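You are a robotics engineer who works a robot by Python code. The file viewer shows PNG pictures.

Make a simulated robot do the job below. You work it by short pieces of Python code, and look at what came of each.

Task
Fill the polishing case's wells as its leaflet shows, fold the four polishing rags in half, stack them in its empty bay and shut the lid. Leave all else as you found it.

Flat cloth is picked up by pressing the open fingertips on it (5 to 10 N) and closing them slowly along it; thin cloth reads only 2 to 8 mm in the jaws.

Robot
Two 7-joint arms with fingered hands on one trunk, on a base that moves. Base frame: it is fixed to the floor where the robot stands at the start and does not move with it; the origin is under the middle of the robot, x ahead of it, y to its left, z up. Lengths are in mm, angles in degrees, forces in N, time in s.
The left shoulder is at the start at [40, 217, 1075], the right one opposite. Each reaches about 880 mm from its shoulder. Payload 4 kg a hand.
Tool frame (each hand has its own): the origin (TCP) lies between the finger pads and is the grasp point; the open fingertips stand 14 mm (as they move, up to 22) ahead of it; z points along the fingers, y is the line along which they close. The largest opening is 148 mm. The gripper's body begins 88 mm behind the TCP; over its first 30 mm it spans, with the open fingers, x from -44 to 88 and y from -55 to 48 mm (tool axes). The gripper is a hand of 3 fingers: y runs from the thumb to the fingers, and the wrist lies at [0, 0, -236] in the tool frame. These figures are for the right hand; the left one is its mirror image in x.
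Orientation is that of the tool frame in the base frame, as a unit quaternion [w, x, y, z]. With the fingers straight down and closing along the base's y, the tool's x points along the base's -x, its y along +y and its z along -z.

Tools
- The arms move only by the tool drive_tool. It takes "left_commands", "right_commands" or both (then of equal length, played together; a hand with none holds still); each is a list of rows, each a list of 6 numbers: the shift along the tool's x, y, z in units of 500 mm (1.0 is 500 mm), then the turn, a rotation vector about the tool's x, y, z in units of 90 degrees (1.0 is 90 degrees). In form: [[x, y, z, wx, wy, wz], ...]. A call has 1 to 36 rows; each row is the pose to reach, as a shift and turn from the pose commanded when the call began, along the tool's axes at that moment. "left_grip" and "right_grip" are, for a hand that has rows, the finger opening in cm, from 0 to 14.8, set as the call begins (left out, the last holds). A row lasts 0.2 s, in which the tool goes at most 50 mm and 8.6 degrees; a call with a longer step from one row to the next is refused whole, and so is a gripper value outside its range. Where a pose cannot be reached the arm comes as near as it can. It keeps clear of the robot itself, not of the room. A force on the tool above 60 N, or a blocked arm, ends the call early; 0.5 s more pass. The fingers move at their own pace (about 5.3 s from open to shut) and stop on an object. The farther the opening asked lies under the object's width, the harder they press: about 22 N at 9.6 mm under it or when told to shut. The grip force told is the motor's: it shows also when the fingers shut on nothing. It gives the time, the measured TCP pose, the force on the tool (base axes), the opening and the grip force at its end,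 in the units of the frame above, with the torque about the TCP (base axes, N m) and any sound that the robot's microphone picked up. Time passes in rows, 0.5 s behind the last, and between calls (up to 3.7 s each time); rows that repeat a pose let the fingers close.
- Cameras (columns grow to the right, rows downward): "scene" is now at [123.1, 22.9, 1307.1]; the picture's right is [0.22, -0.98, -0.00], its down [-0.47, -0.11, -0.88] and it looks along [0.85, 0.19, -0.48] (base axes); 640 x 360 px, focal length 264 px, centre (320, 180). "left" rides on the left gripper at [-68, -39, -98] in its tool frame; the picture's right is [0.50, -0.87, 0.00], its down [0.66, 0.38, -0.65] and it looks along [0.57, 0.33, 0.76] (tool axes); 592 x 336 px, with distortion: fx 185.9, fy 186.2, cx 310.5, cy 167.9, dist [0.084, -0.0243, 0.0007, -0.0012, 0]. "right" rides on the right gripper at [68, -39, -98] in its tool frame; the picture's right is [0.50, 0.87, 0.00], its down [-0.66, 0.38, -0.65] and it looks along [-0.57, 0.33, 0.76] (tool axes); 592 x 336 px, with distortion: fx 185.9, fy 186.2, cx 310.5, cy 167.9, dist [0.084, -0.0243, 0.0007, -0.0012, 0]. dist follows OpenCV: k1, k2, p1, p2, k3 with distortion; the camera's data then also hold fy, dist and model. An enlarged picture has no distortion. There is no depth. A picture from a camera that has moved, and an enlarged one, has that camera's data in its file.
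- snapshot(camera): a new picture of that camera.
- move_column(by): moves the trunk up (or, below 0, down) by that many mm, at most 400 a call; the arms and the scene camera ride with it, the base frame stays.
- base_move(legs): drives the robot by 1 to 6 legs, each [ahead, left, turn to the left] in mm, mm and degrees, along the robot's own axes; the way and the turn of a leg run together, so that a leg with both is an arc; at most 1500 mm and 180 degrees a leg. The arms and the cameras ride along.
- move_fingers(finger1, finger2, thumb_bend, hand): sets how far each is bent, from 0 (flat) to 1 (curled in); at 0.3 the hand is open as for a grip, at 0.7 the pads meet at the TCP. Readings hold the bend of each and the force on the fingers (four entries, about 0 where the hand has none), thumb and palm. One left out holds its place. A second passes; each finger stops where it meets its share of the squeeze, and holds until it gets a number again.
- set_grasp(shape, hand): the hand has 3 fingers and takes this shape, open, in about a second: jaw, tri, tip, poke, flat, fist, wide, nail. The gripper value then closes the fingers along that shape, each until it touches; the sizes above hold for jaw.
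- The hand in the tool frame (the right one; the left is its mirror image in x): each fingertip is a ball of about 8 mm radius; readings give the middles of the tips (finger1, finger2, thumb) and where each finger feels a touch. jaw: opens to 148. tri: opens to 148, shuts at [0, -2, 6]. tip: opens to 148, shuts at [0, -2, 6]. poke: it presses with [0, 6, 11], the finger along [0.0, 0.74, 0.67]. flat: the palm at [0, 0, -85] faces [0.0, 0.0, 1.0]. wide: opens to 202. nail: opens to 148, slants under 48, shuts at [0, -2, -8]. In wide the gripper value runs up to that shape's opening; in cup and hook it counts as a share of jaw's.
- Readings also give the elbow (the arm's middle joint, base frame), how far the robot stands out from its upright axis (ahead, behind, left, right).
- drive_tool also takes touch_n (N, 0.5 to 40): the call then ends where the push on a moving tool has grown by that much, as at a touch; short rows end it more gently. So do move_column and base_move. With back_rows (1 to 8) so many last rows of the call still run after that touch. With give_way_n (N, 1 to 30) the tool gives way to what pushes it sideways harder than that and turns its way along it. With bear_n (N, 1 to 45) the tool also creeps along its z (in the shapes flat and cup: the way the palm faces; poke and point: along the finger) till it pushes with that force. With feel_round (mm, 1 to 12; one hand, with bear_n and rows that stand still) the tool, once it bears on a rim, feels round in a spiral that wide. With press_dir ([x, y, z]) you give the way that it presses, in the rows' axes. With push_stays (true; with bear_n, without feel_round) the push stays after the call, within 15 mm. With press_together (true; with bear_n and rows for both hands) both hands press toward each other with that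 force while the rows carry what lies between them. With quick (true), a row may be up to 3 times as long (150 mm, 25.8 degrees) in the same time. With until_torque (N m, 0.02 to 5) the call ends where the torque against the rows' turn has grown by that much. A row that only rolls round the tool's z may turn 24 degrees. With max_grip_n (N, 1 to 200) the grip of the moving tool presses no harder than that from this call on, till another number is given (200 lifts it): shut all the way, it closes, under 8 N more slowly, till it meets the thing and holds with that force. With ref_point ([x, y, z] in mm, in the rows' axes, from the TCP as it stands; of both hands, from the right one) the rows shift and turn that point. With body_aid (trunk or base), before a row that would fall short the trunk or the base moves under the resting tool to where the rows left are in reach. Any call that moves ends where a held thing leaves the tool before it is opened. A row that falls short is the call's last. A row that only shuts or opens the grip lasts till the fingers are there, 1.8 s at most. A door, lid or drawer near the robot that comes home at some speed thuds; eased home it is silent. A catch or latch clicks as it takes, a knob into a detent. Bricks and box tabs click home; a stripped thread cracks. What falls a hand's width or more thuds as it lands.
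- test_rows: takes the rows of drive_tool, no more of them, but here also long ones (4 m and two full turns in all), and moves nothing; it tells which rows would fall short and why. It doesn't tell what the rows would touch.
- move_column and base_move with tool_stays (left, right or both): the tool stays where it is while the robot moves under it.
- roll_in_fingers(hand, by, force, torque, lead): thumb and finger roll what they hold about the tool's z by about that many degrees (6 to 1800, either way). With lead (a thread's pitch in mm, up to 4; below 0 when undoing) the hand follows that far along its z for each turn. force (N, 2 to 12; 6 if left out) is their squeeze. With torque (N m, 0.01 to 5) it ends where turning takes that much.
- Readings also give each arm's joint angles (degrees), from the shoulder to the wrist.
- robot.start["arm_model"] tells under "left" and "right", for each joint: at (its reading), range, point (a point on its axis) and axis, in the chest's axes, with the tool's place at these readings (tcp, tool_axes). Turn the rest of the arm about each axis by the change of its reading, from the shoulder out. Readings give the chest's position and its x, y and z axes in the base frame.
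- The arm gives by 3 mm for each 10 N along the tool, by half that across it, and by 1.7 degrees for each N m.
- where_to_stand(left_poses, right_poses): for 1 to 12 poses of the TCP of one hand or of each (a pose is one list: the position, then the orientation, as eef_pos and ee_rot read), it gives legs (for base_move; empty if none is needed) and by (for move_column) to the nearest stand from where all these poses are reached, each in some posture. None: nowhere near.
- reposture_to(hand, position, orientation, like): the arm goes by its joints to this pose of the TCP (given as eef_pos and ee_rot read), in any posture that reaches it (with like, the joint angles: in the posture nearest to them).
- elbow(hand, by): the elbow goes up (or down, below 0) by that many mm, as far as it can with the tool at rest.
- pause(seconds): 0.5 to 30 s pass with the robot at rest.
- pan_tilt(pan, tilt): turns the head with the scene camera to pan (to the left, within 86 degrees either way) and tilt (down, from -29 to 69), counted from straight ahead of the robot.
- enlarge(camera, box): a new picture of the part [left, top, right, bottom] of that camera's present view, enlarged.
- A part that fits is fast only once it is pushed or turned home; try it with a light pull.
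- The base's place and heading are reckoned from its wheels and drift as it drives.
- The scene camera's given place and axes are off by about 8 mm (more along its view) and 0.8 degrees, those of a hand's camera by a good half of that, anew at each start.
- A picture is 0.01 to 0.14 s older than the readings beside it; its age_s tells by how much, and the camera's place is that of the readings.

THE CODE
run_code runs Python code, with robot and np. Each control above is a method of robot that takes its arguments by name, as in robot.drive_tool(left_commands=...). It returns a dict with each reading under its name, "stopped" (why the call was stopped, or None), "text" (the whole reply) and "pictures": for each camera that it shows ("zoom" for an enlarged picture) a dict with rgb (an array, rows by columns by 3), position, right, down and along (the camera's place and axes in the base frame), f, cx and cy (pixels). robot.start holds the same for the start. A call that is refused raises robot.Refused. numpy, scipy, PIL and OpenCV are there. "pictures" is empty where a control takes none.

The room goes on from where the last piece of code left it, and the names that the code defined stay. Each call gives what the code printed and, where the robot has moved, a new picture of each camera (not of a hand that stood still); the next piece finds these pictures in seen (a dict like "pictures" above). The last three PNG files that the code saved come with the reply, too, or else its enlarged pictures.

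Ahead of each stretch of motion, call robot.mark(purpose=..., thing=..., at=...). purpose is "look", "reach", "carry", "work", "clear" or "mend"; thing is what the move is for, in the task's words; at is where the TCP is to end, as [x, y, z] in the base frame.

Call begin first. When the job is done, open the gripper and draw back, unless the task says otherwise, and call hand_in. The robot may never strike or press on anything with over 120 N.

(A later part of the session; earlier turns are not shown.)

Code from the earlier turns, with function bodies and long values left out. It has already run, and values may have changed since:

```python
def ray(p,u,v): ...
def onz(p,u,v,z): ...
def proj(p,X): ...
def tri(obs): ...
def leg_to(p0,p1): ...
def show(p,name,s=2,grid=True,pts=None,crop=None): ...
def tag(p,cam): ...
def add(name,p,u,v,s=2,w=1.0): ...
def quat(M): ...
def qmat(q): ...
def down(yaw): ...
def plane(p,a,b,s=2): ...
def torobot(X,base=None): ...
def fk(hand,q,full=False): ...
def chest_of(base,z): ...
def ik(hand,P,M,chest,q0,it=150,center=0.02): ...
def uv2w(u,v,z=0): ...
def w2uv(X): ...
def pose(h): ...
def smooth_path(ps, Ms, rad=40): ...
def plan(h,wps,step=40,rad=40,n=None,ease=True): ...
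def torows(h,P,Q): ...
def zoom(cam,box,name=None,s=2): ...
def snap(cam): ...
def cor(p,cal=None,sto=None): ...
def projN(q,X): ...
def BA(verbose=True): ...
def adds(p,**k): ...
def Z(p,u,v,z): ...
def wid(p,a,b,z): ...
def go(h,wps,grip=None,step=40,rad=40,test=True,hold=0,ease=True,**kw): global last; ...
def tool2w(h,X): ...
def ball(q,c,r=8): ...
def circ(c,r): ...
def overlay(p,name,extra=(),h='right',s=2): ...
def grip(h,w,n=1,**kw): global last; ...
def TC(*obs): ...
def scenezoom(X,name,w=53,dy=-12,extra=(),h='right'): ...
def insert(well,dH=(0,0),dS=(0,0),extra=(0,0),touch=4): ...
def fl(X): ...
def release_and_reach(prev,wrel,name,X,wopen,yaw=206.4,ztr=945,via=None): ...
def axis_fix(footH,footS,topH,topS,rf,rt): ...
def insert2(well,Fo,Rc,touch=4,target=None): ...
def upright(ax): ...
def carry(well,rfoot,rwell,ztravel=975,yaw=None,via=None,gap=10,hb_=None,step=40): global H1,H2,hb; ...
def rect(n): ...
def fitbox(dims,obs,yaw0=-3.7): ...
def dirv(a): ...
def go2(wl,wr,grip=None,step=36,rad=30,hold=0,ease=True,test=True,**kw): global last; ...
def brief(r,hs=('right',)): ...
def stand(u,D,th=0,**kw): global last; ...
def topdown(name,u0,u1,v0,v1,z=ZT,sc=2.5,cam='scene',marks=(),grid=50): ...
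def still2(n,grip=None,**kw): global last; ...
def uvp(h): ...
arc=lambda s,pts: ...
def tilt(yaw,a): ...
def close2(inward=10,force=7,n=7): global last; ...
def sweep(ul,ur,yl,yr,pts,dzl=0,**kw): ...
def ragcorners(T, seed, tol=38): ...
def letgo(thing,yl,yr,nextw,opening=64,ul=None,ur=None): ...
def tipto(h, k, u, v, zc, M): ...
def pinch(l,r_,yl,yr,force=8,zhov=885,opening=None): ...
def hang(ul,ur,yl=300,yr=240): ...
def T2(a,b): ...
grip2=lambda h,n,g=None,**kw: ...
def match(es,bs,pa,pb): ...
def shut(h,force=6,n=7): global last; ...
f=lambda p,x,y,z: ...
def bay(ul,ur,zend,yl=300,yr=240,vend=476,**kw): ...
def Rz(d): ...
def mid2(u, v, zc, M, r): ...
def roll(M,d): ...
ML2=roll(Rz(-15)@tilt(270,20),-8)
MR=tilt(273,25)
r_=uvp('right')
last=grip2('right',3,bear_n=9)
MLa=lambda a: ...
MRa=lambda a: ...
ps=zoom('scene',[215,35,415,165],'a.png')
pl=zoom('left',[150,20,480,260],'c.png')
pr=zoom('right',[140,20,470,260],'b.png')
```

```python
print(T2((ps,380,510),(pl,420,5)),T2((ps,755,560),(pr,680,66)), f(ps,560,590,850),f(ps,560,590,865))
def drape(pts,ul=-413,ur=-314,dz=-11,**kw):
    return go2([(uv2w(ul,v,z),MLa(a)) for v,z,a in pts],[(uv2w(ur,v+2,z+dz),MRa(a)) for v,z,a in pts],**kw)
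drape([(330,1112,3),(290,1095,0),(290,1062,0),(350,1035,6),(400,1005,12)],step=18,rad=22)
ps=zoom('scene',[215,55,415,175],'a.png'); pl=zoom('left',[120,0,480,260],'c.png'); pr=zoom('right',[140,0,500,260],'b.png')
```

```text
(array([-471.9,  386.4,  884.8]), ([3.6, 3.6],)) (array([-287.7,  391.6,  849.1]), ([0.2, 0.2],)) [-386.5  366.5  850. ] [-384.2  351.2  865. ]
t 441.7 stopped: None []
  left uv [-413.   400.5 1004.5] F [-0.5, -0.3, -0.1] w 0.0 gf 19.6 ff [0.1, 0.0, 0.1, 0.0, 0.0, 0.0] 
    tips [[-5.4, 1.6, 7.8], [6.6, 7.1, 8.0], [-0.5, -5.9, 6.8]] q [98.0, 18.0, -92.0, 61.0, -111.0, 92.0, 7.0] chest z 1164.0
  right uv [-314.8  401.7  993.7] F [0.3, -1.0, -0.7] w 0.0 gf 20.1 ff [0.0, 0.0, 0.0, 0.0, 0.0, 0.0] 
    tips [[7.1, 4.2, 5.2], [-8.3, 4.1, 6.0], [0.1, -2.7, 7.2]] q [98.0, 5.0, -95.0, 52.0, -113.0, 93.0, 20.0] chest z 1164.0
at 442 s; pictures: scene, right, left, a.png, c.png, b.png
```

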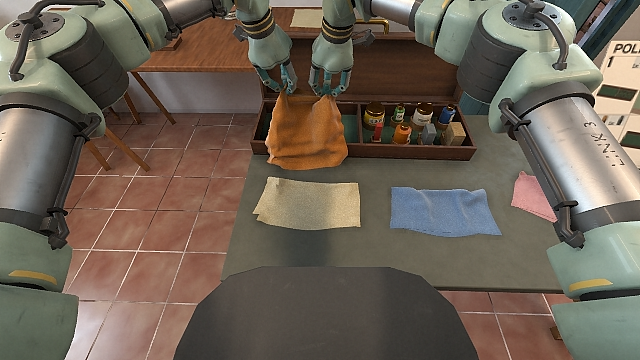

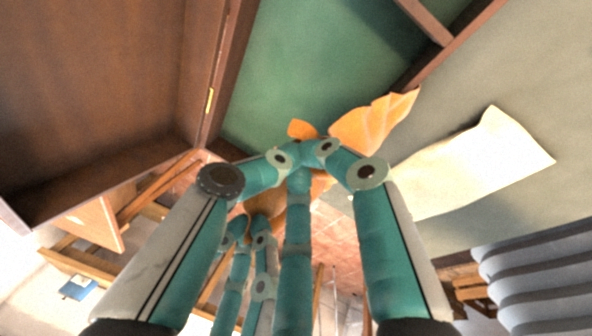

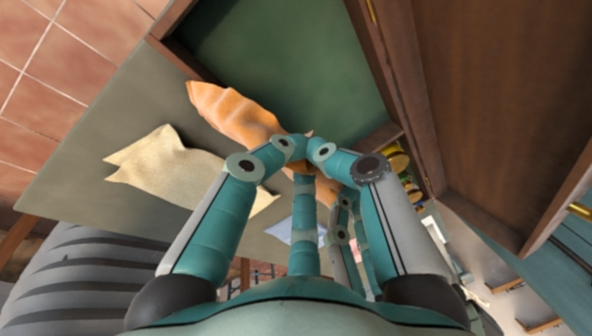

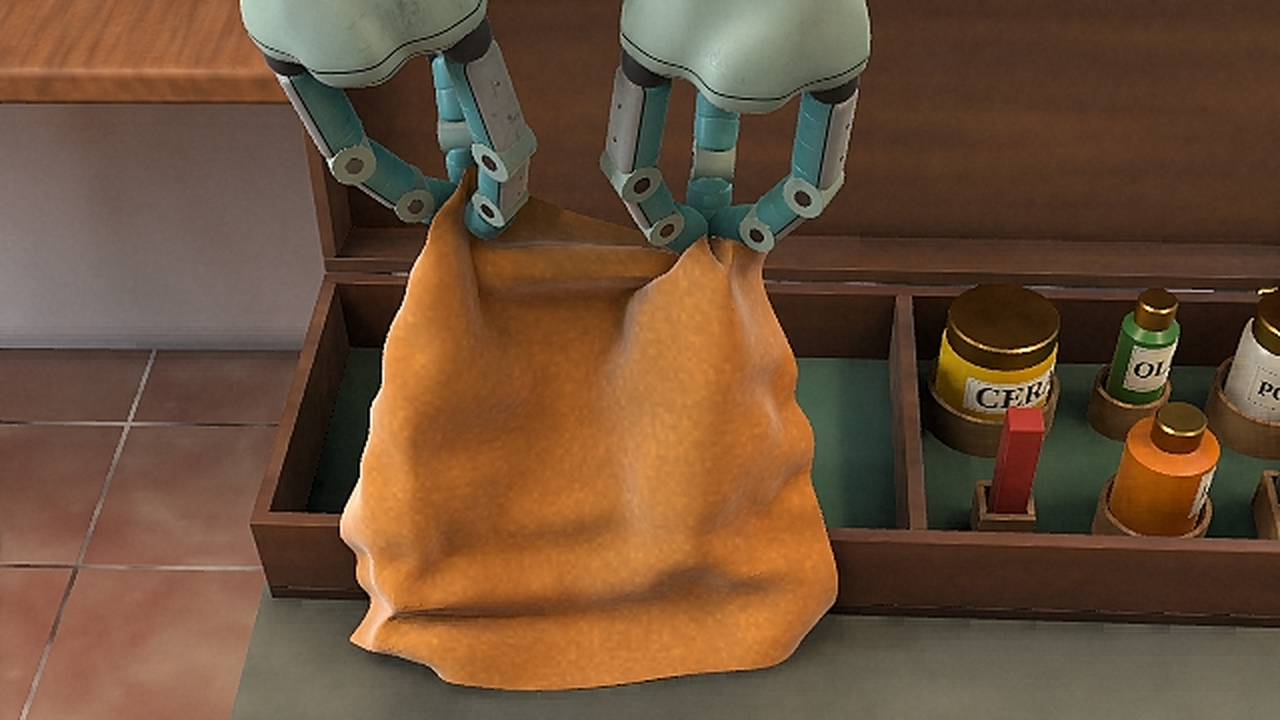

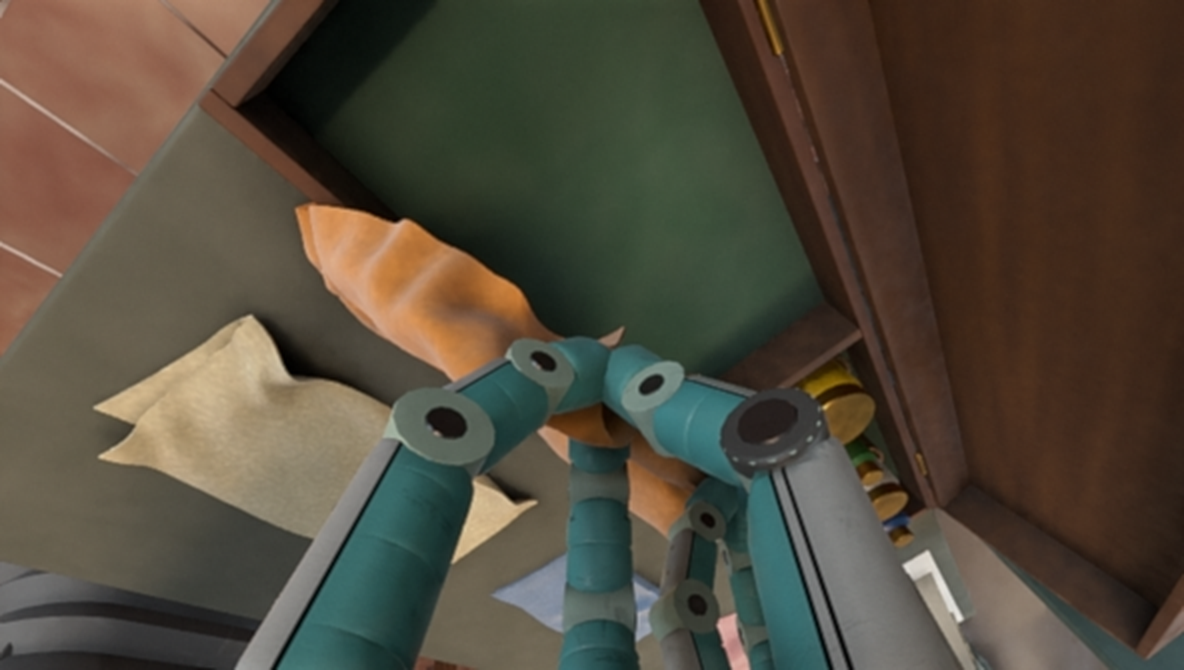

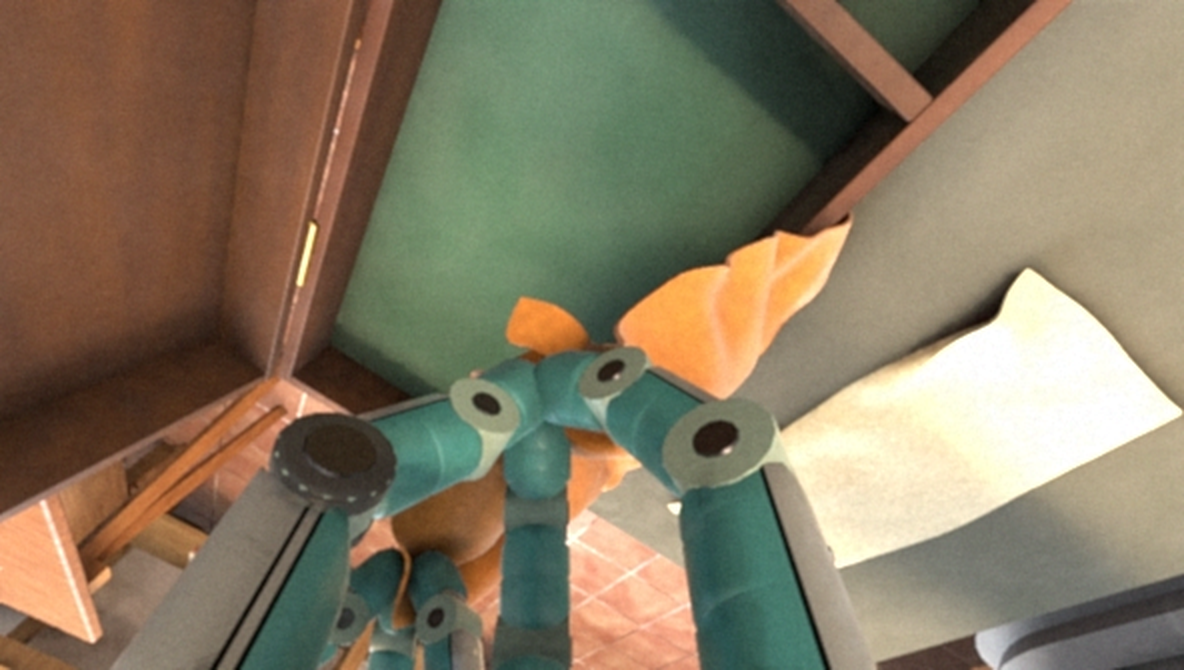

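```python
drape([(440,972,18),(472,948,24)],step=14,rad=15)
ps=zoom('scene',[235,70,395,165],'a.png'); pl=zoom('left',[90,0,450,260],'c.png'); pr=zoom('right',[180,0,540,260],'b.png')
```

```text
t 443.9 stopped: None []
  left uv [-412.9  471.5  947.5] F [-0.5, 0.4, 0.0] w 0.0 gf 19.8 ff [0.0, 0.1, 0.0, 0.1, 0.1, 0.1] 
    tips [[-5.4, 1.6, 7.8], [6.6, 7.1, 8.0], [-0.5, -5.9, 6.8]] q [90.0, 15.0, -90.0, 51.0, -116.0, 75.0, 9.0] chest z 1164.0
  right uv [-314.   474.9  936.7] F [0.3, -1.3, -1.1] w 0.0 gf 20.1 ff [0.1, 0.0, 0.1, 0.1, 0.1, 0.0] 
    tips [[7.1, 4.2, 5.2], [-8.3, 4.1, 6.0], [0.1, -2.7, 7.2]] q [91.0, -0.0, -95.0, 39.0, -119.0, 76.0, 20.0] chest z 1164.0
at 444 s; pictures: scene, right, left, a.png, c.png, b.png
```

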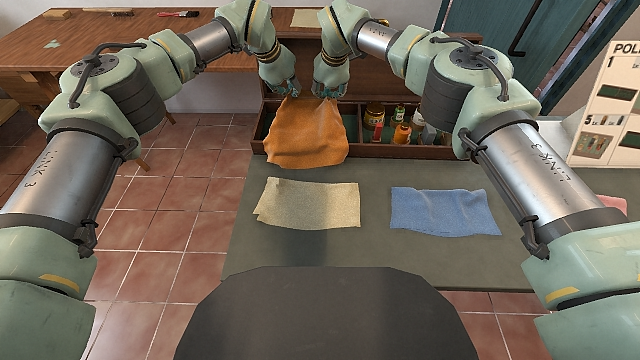

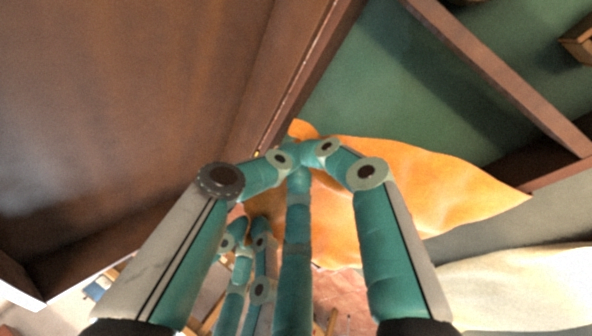

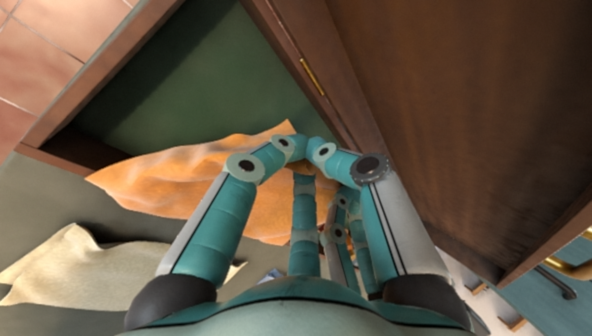

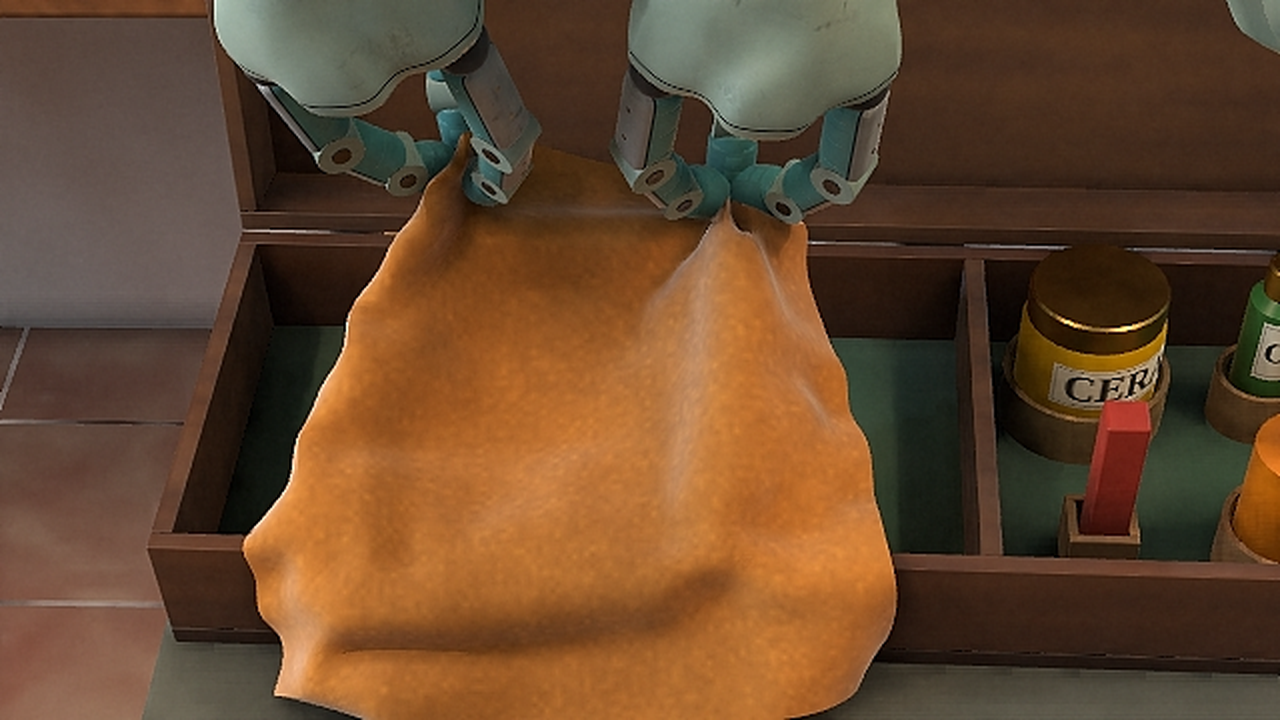

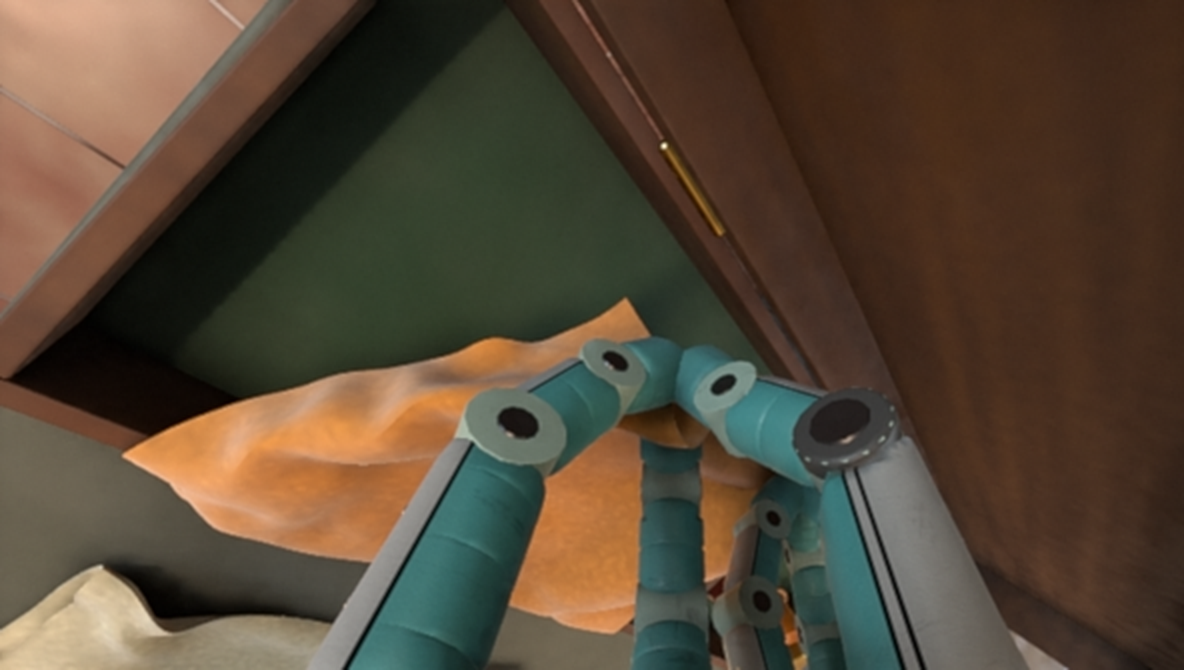

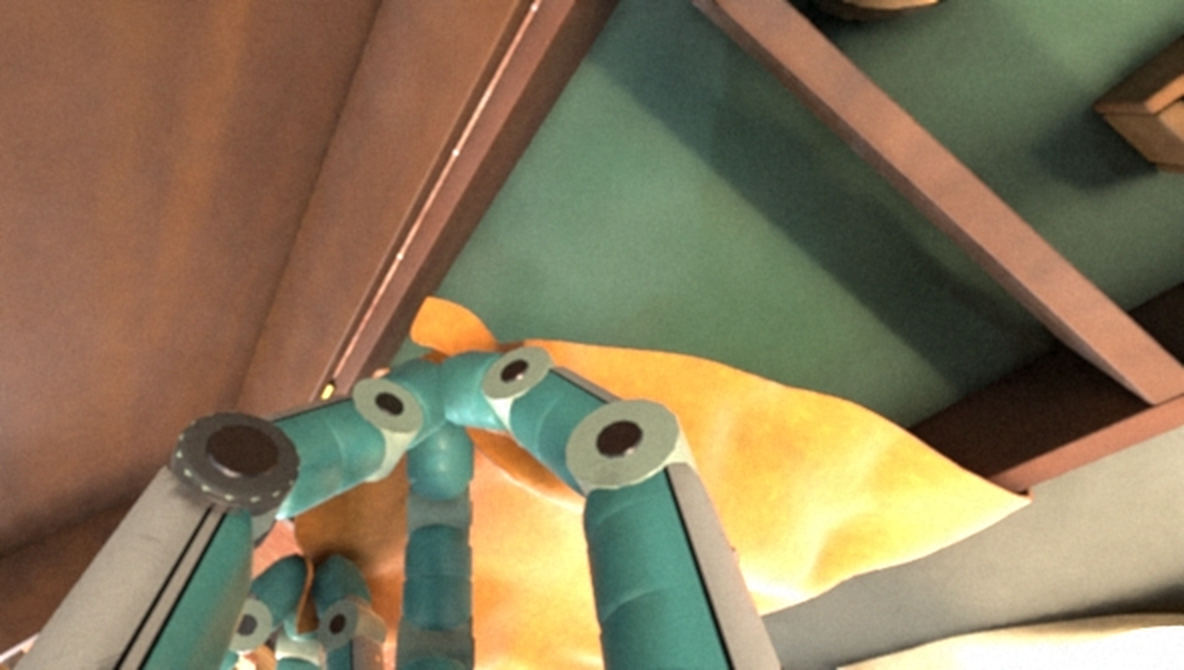

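```python
drape([(492,1008,24)],dz=2,step=10)
ps=zoom('scene',[235,70,395,165],'a.png'); pl=zoom('left',[90,0,450,260],'c.png'); pr=zoom('right',[180,0,540,260],'b.png')
```

```text
TEST: right hand would fall short: row 8, 9 (row 8: the arm is stretched; short by 11.0 mm and 0.0 degrees; no clear posture reaches the last pose from here; it does with the base 100.0 mm ahead and 0.0 to the left; it does with the tool turned by [15.0, 0.0, -2.0] degrees about the base axes; with body_aid the robot looks for a place from which the rows are in reach)
left fingertips at the last pose, as now bent (base frame): [[768.0, 73.0, 999.0], [780.0, 66.0, 999.0], [774.0, 78.0, 1004.0]]
right fingertips at the last pose, as now bent (base frame): [[877.0, 63.0, 1003.0], [862.0, 63.0, 1004.0], [871.0, 70.0, 1005.0]]
Traceback (most recent call last):
  File "code154", line 1, in <module>
    drape([(492,1008,24)],dz=2,step=10)
    ~~~~~^^^^^^^^^^^^^^^^^^^^^^^^^^^^^^
  File "code152", line 3, in drape
    return go2([(uv2w(ul,v,z),MLa(a)) for v,z,a in pts],[(uv2w(ur,v+2,z+dz),MRa(a)) for v,z,a in pts],**kw)
  File "code55", line 10, in go2
    if 'short' in t['text'] or 'every row is in reach' not in t['text']: print('TEST:',t['text']); raise RuntimeError('rows fall short')
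                                                                                                   ^^^^^^^^^^^^^^^^^^^^^^^^^^^^^^^^^^^^^
RuntimeError: rows fall short
at 444 s; pictures: scene
```

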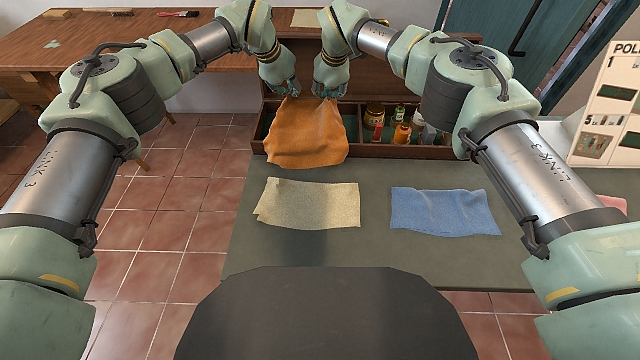

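```python
drape([(492,1008,31)],dz=2,step=10)
ps=zoom('scene',[235,70,395,165],'a.png'); pl=zoom('left',[90,0,450,260],'c.png'); pr=zoom('right',[180,0,540,260],'b.png')
```

```text
t 446.9 stopped: None []
  left uv [-413.   492.4 1008.3] F [-0.6, 0.4, -0.5] w 0.0 gf 19.7 ff [0.1, 0.0, 0.0, 0.0, 0.0, 0.0] 
    tips [[-5.4, 1.6, 7.8], [6.6, 7.1, 8.0], [-0.5, -5.9, 6.8]] q [94.0, 15.0, -88.0, 52.0, -118.0, 73.0, 12.0] chest z 1164.0
  right uv [-313.7  493.6 1009.9] F [-0.4, -2.0, -1.4] w 0.0 gf 19.4 ff [0.0, 0.0, 0.0, 0.0, 0.0, 0.0] 
    tips [[7.3, 2.6, 5.3], [-8.3, 4.1, 6.0], [0.1, -2.7, 7.2]] q [97.0, 1.0, -95.0, 42.0, -120.0, 76.0, 24.0] chest z 1164.0
at 447 s; pictures: scene, right, left, a.png, c.png, b.png
```

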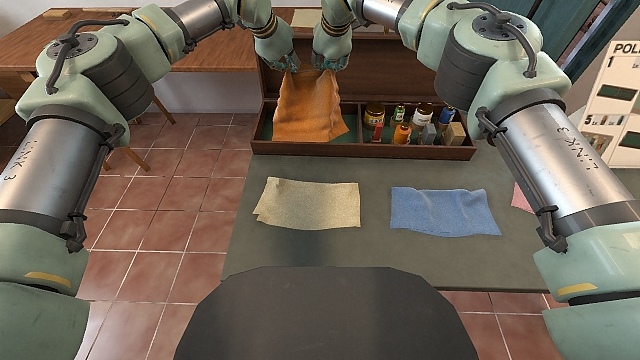

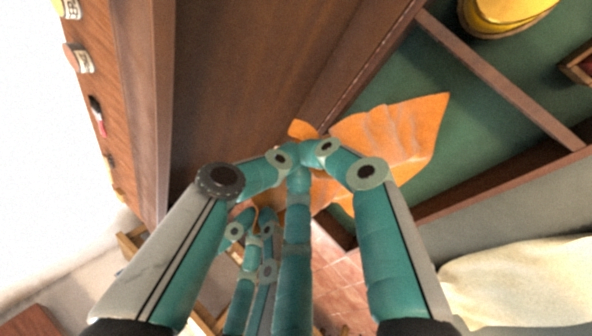

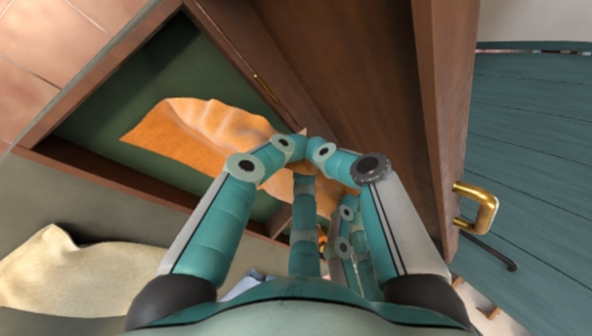

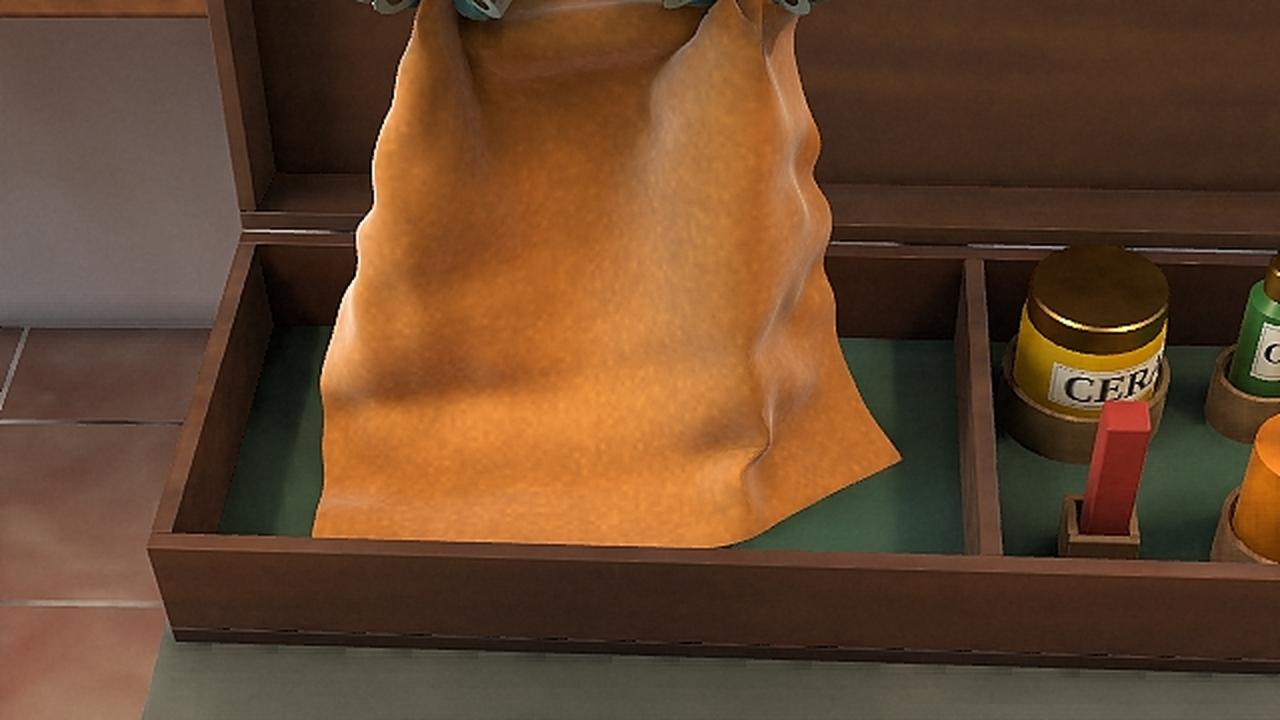

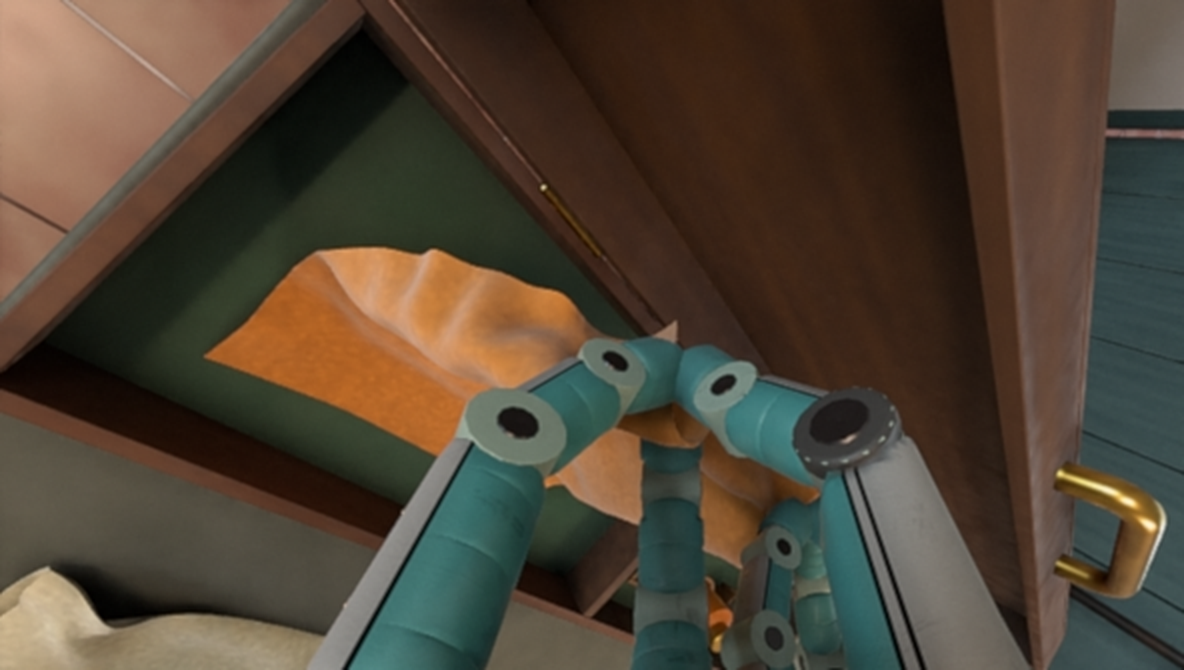

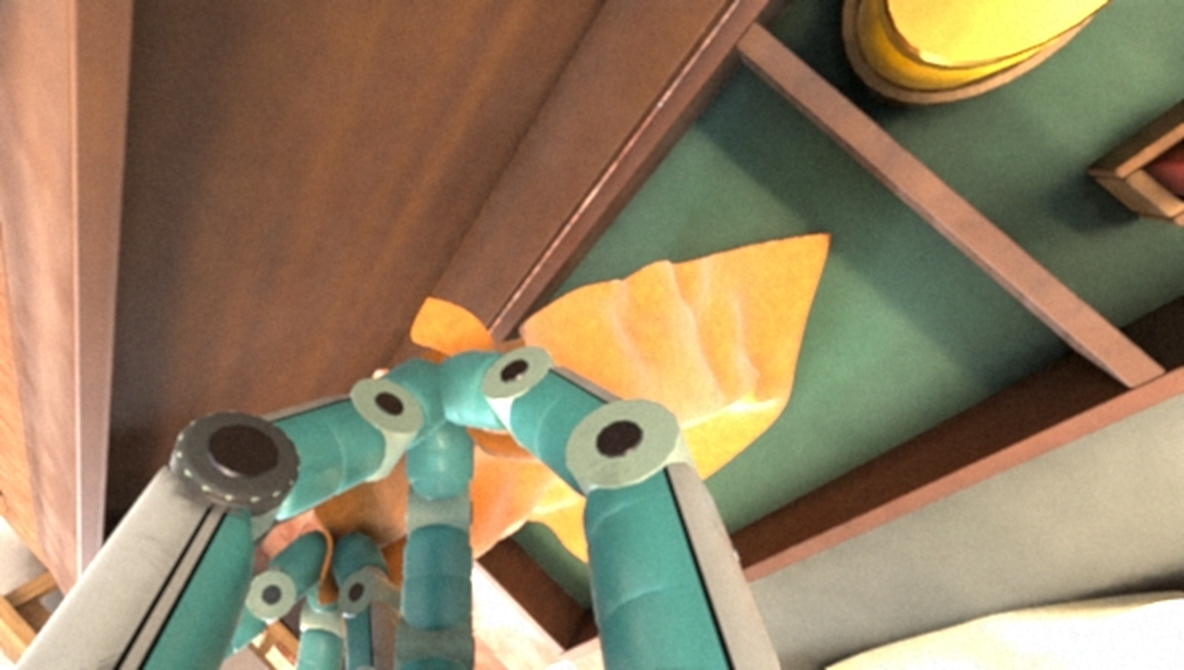

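```python
print(f(pl,204,355,828),T2((ps,902,459),(pr,829,234)))
drape([(480,975,28),(466,948,24)],dz=-14,step=10)
ps=zoom('scene',[235,70,395,165],'a.png'); pl=zoom('left',[90,20,450,280],'c.png'); pr=zoom('right',[180,20,540,280],'b.png')
```

```text
[-473.8  375.4  828. ] (array([-246.5,  441.9,  827.3]), ([1.3, 1.3],))
t 449.5 stopped: None []
  left uv [-412.8  466.6  947.4] F [-0.7, 0.2, 0.0] w 0.0 gf 20.4 ff [0.1, 0.1, 0.0, 0.0, 0.0, 0.2] 
    tips [[-5.4, 1.6, 7.8], [6.6, 7.1, 8.0], [-0.5, -5.9, 6.8]] q [90.0, 16.0, -90.0, 54.0, -116.0, 75.0, 10.0] chest z 1164.0
  right uv [-313.3  467.8  934.1] F [0.0, -1.1, -0.8] w 0.0 gf 19.8 ff [0.0, 0.0, 0.0, 0.0, 0.0, 0.0] 
    tips [[7.3, 2.6, 5.3], [-8.3, 4.1, 6.0], [0.1, -2.7, 7.2]] q [91.0, 2.0, -96.0, 44.0, -120.0, 76.0, 25.0] chest z 1164.0
at 450 s; pictures: scene, right, left, a.png, c.png, b.png
```

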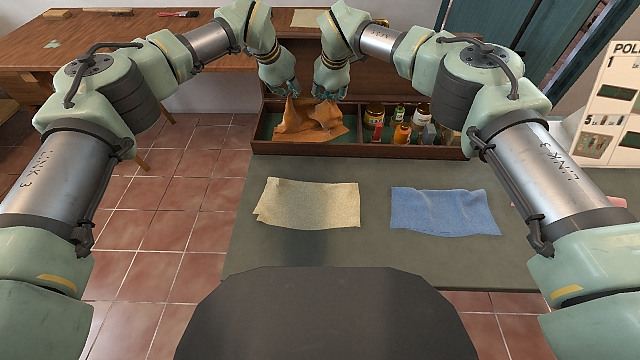

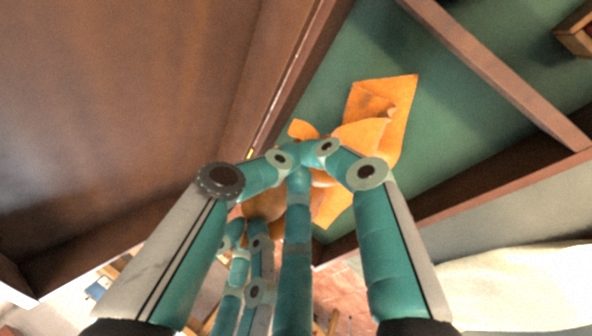

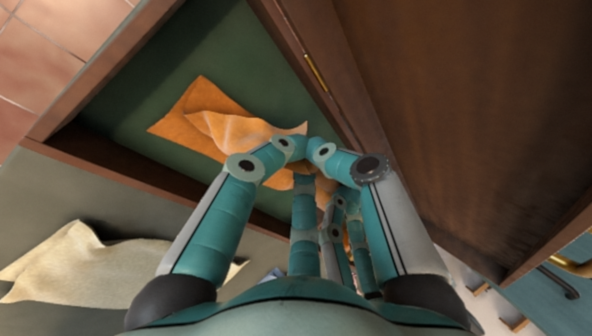

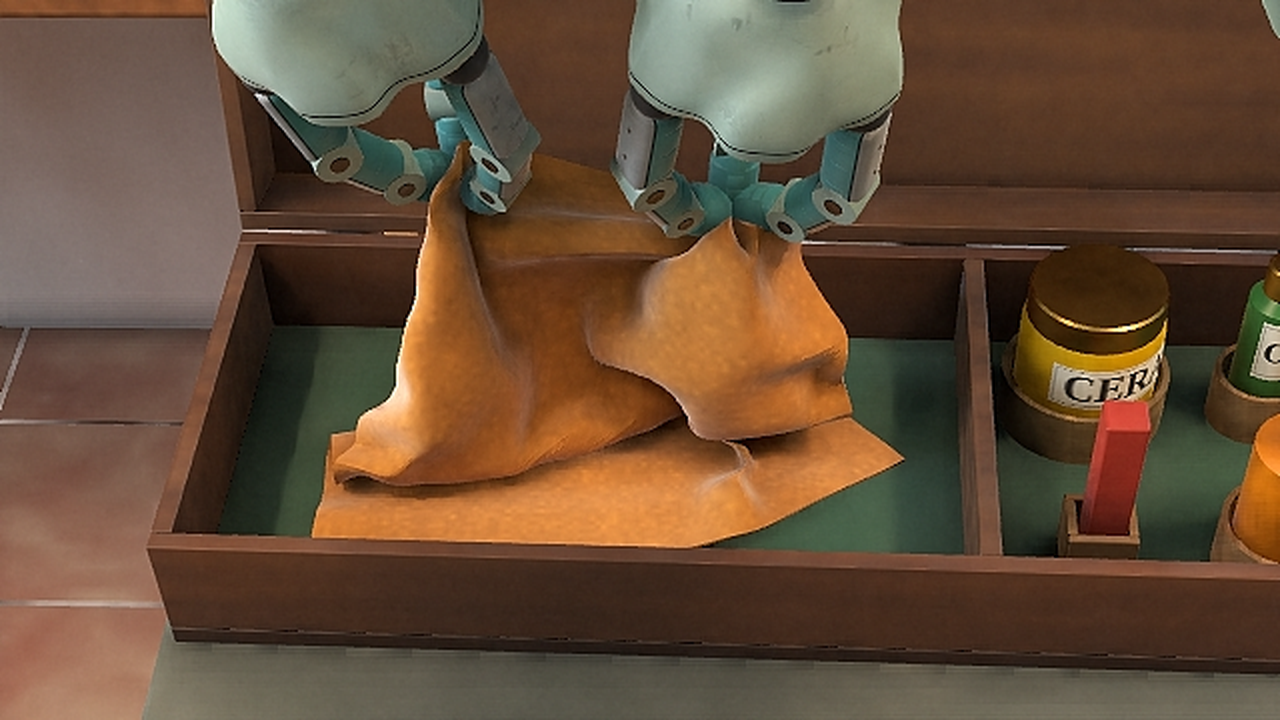

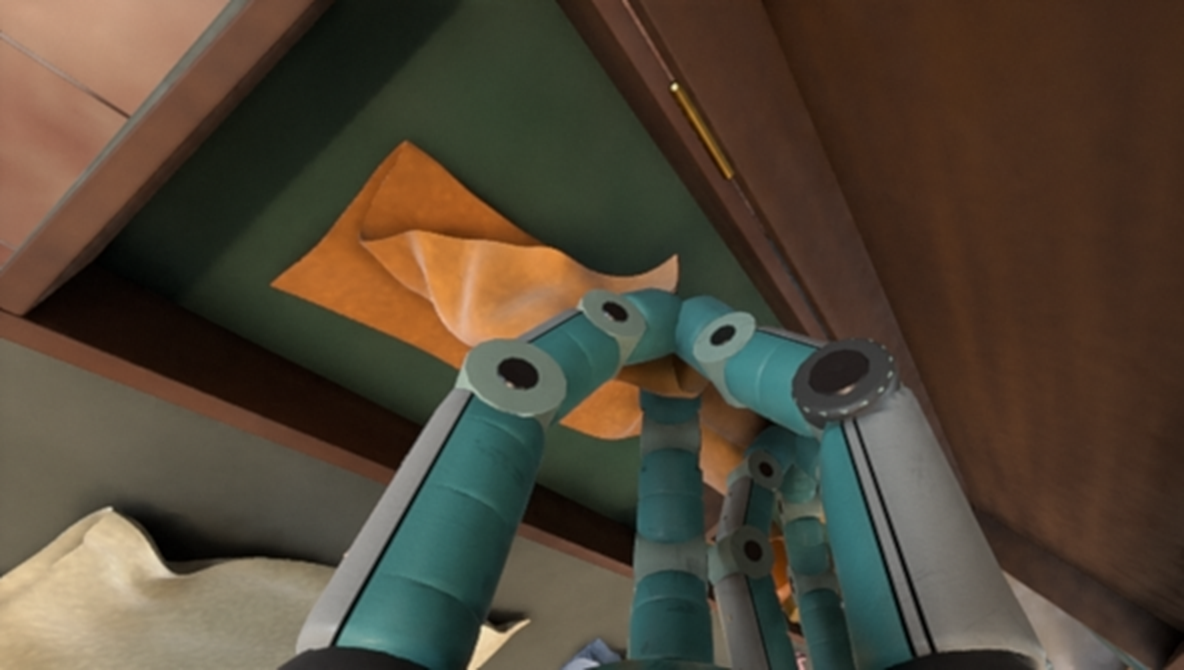

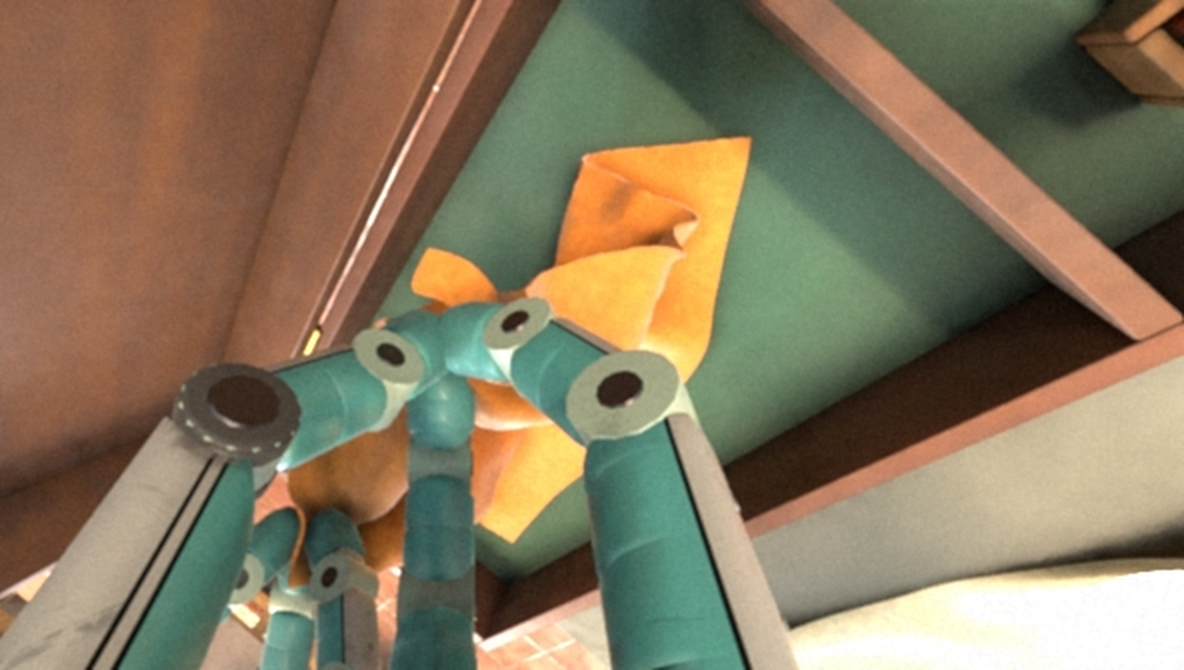

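```python
robot.mark(purpose="mend", thing="orange polishing rag", at=fl(uv2w(650,40,850)))
drape([(465,1020,24),(420,1105,12),(330,1122,3),(250,1112,0)],dz=-5,step=20,rad=40)
ps=zoom('scene',[215,20,415,200],'a.png')
```

```text
t 455.1 stopped: None []
  left uv [-414.1  248.6 1112.1] F [-0.7, 0.6, 0.2] w 0.0 gf 19.7 ff [0.1, 0.0, 0.0, 0.0, 0.0, 0.0] 
    tips [[-5.4, 1.6, 7.8], [6.6, 7.1, 8.0], [-0.5, -5.9, 6.8]] q [111.0, 27.0, -90.0, 86.0, -105.0, 113.0, 14.0] chest z 1165.2
  right uv [-314.8  252.3 1107.3] F [-0.6, 0.2, 0.0] w 0.0 gf 20.5 ff [0.0, 0.0, 0.0, 0.1, 0.0, 0.0] 
    tips [[6.9, 4.4, 4.7], [-8.3, 4.1, 6.0], [0.1, -2.7, 7.2]] q [110.0, 13.0, -88.0, 78.0, -108.0, 114.0, 28.0] chest z 1165.2
at 456 s; pictures: scene, right, left, a.png
```

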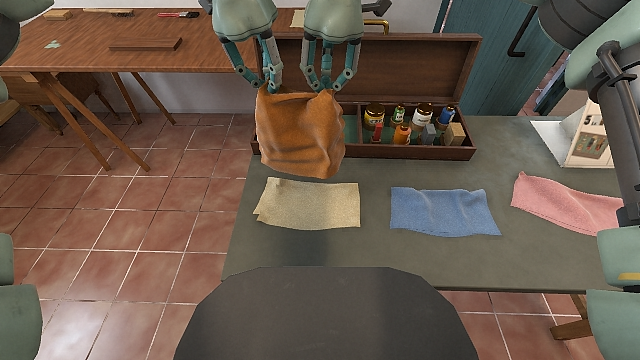

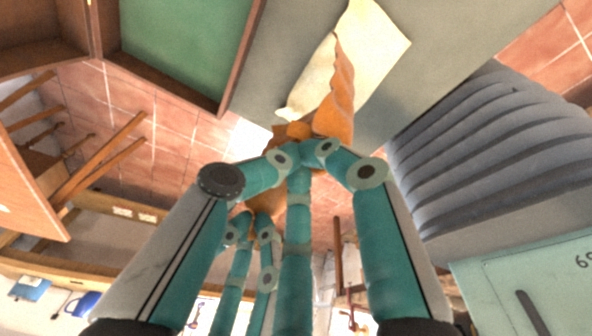

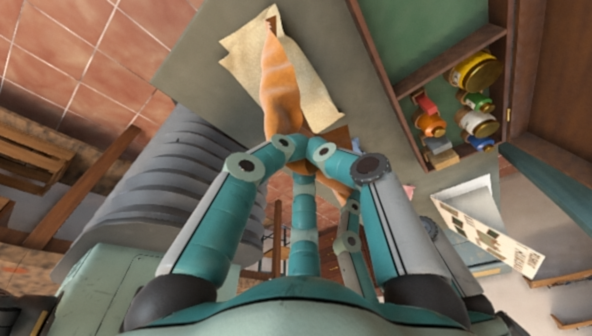

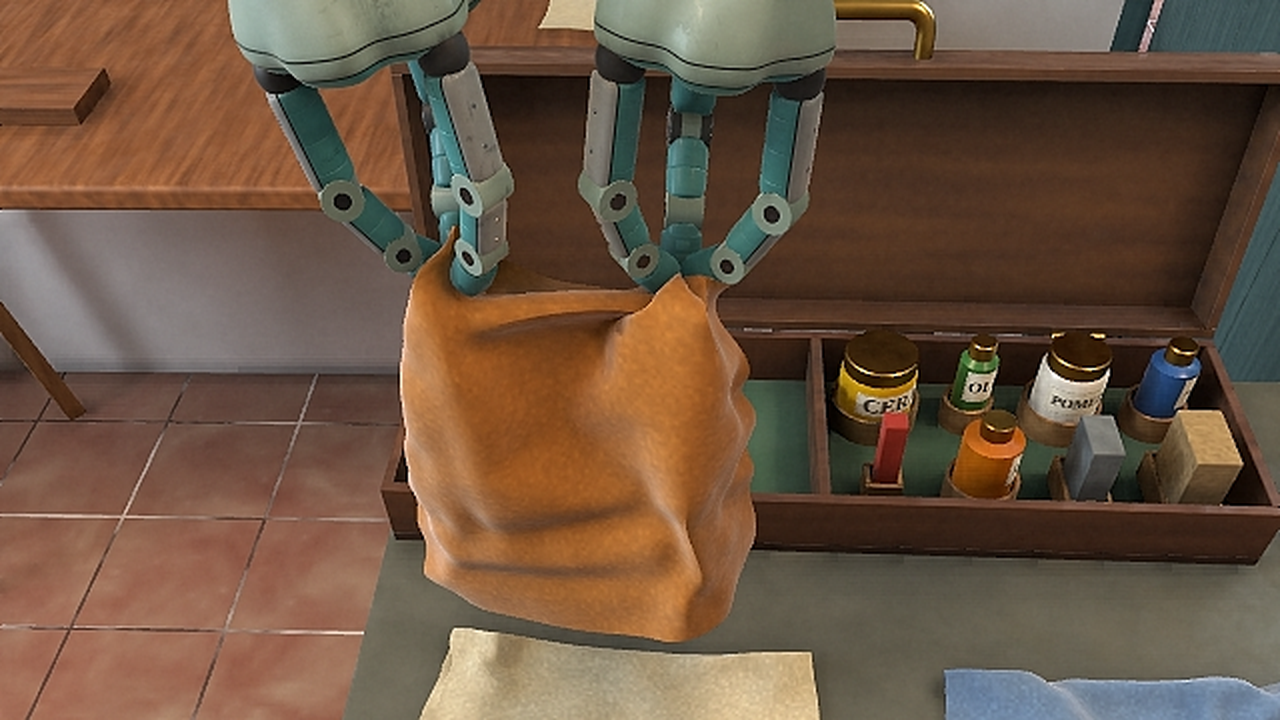

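```python
stand(612,322)
print(uvp('left'),uvp('right'))
td=topdown('b.png',130,800,-20,340,sc=1.8)
ps=zoom('scene',[215,20,415,240],'a.png')
```

```text
base None [ 610.3 -318.6] heading off -0.3
[ 513.3  198.4 1112.1] [ 613.   198.8 1107.1]
at 463 s; pictures: scene, right, left, b.png, a.png
```

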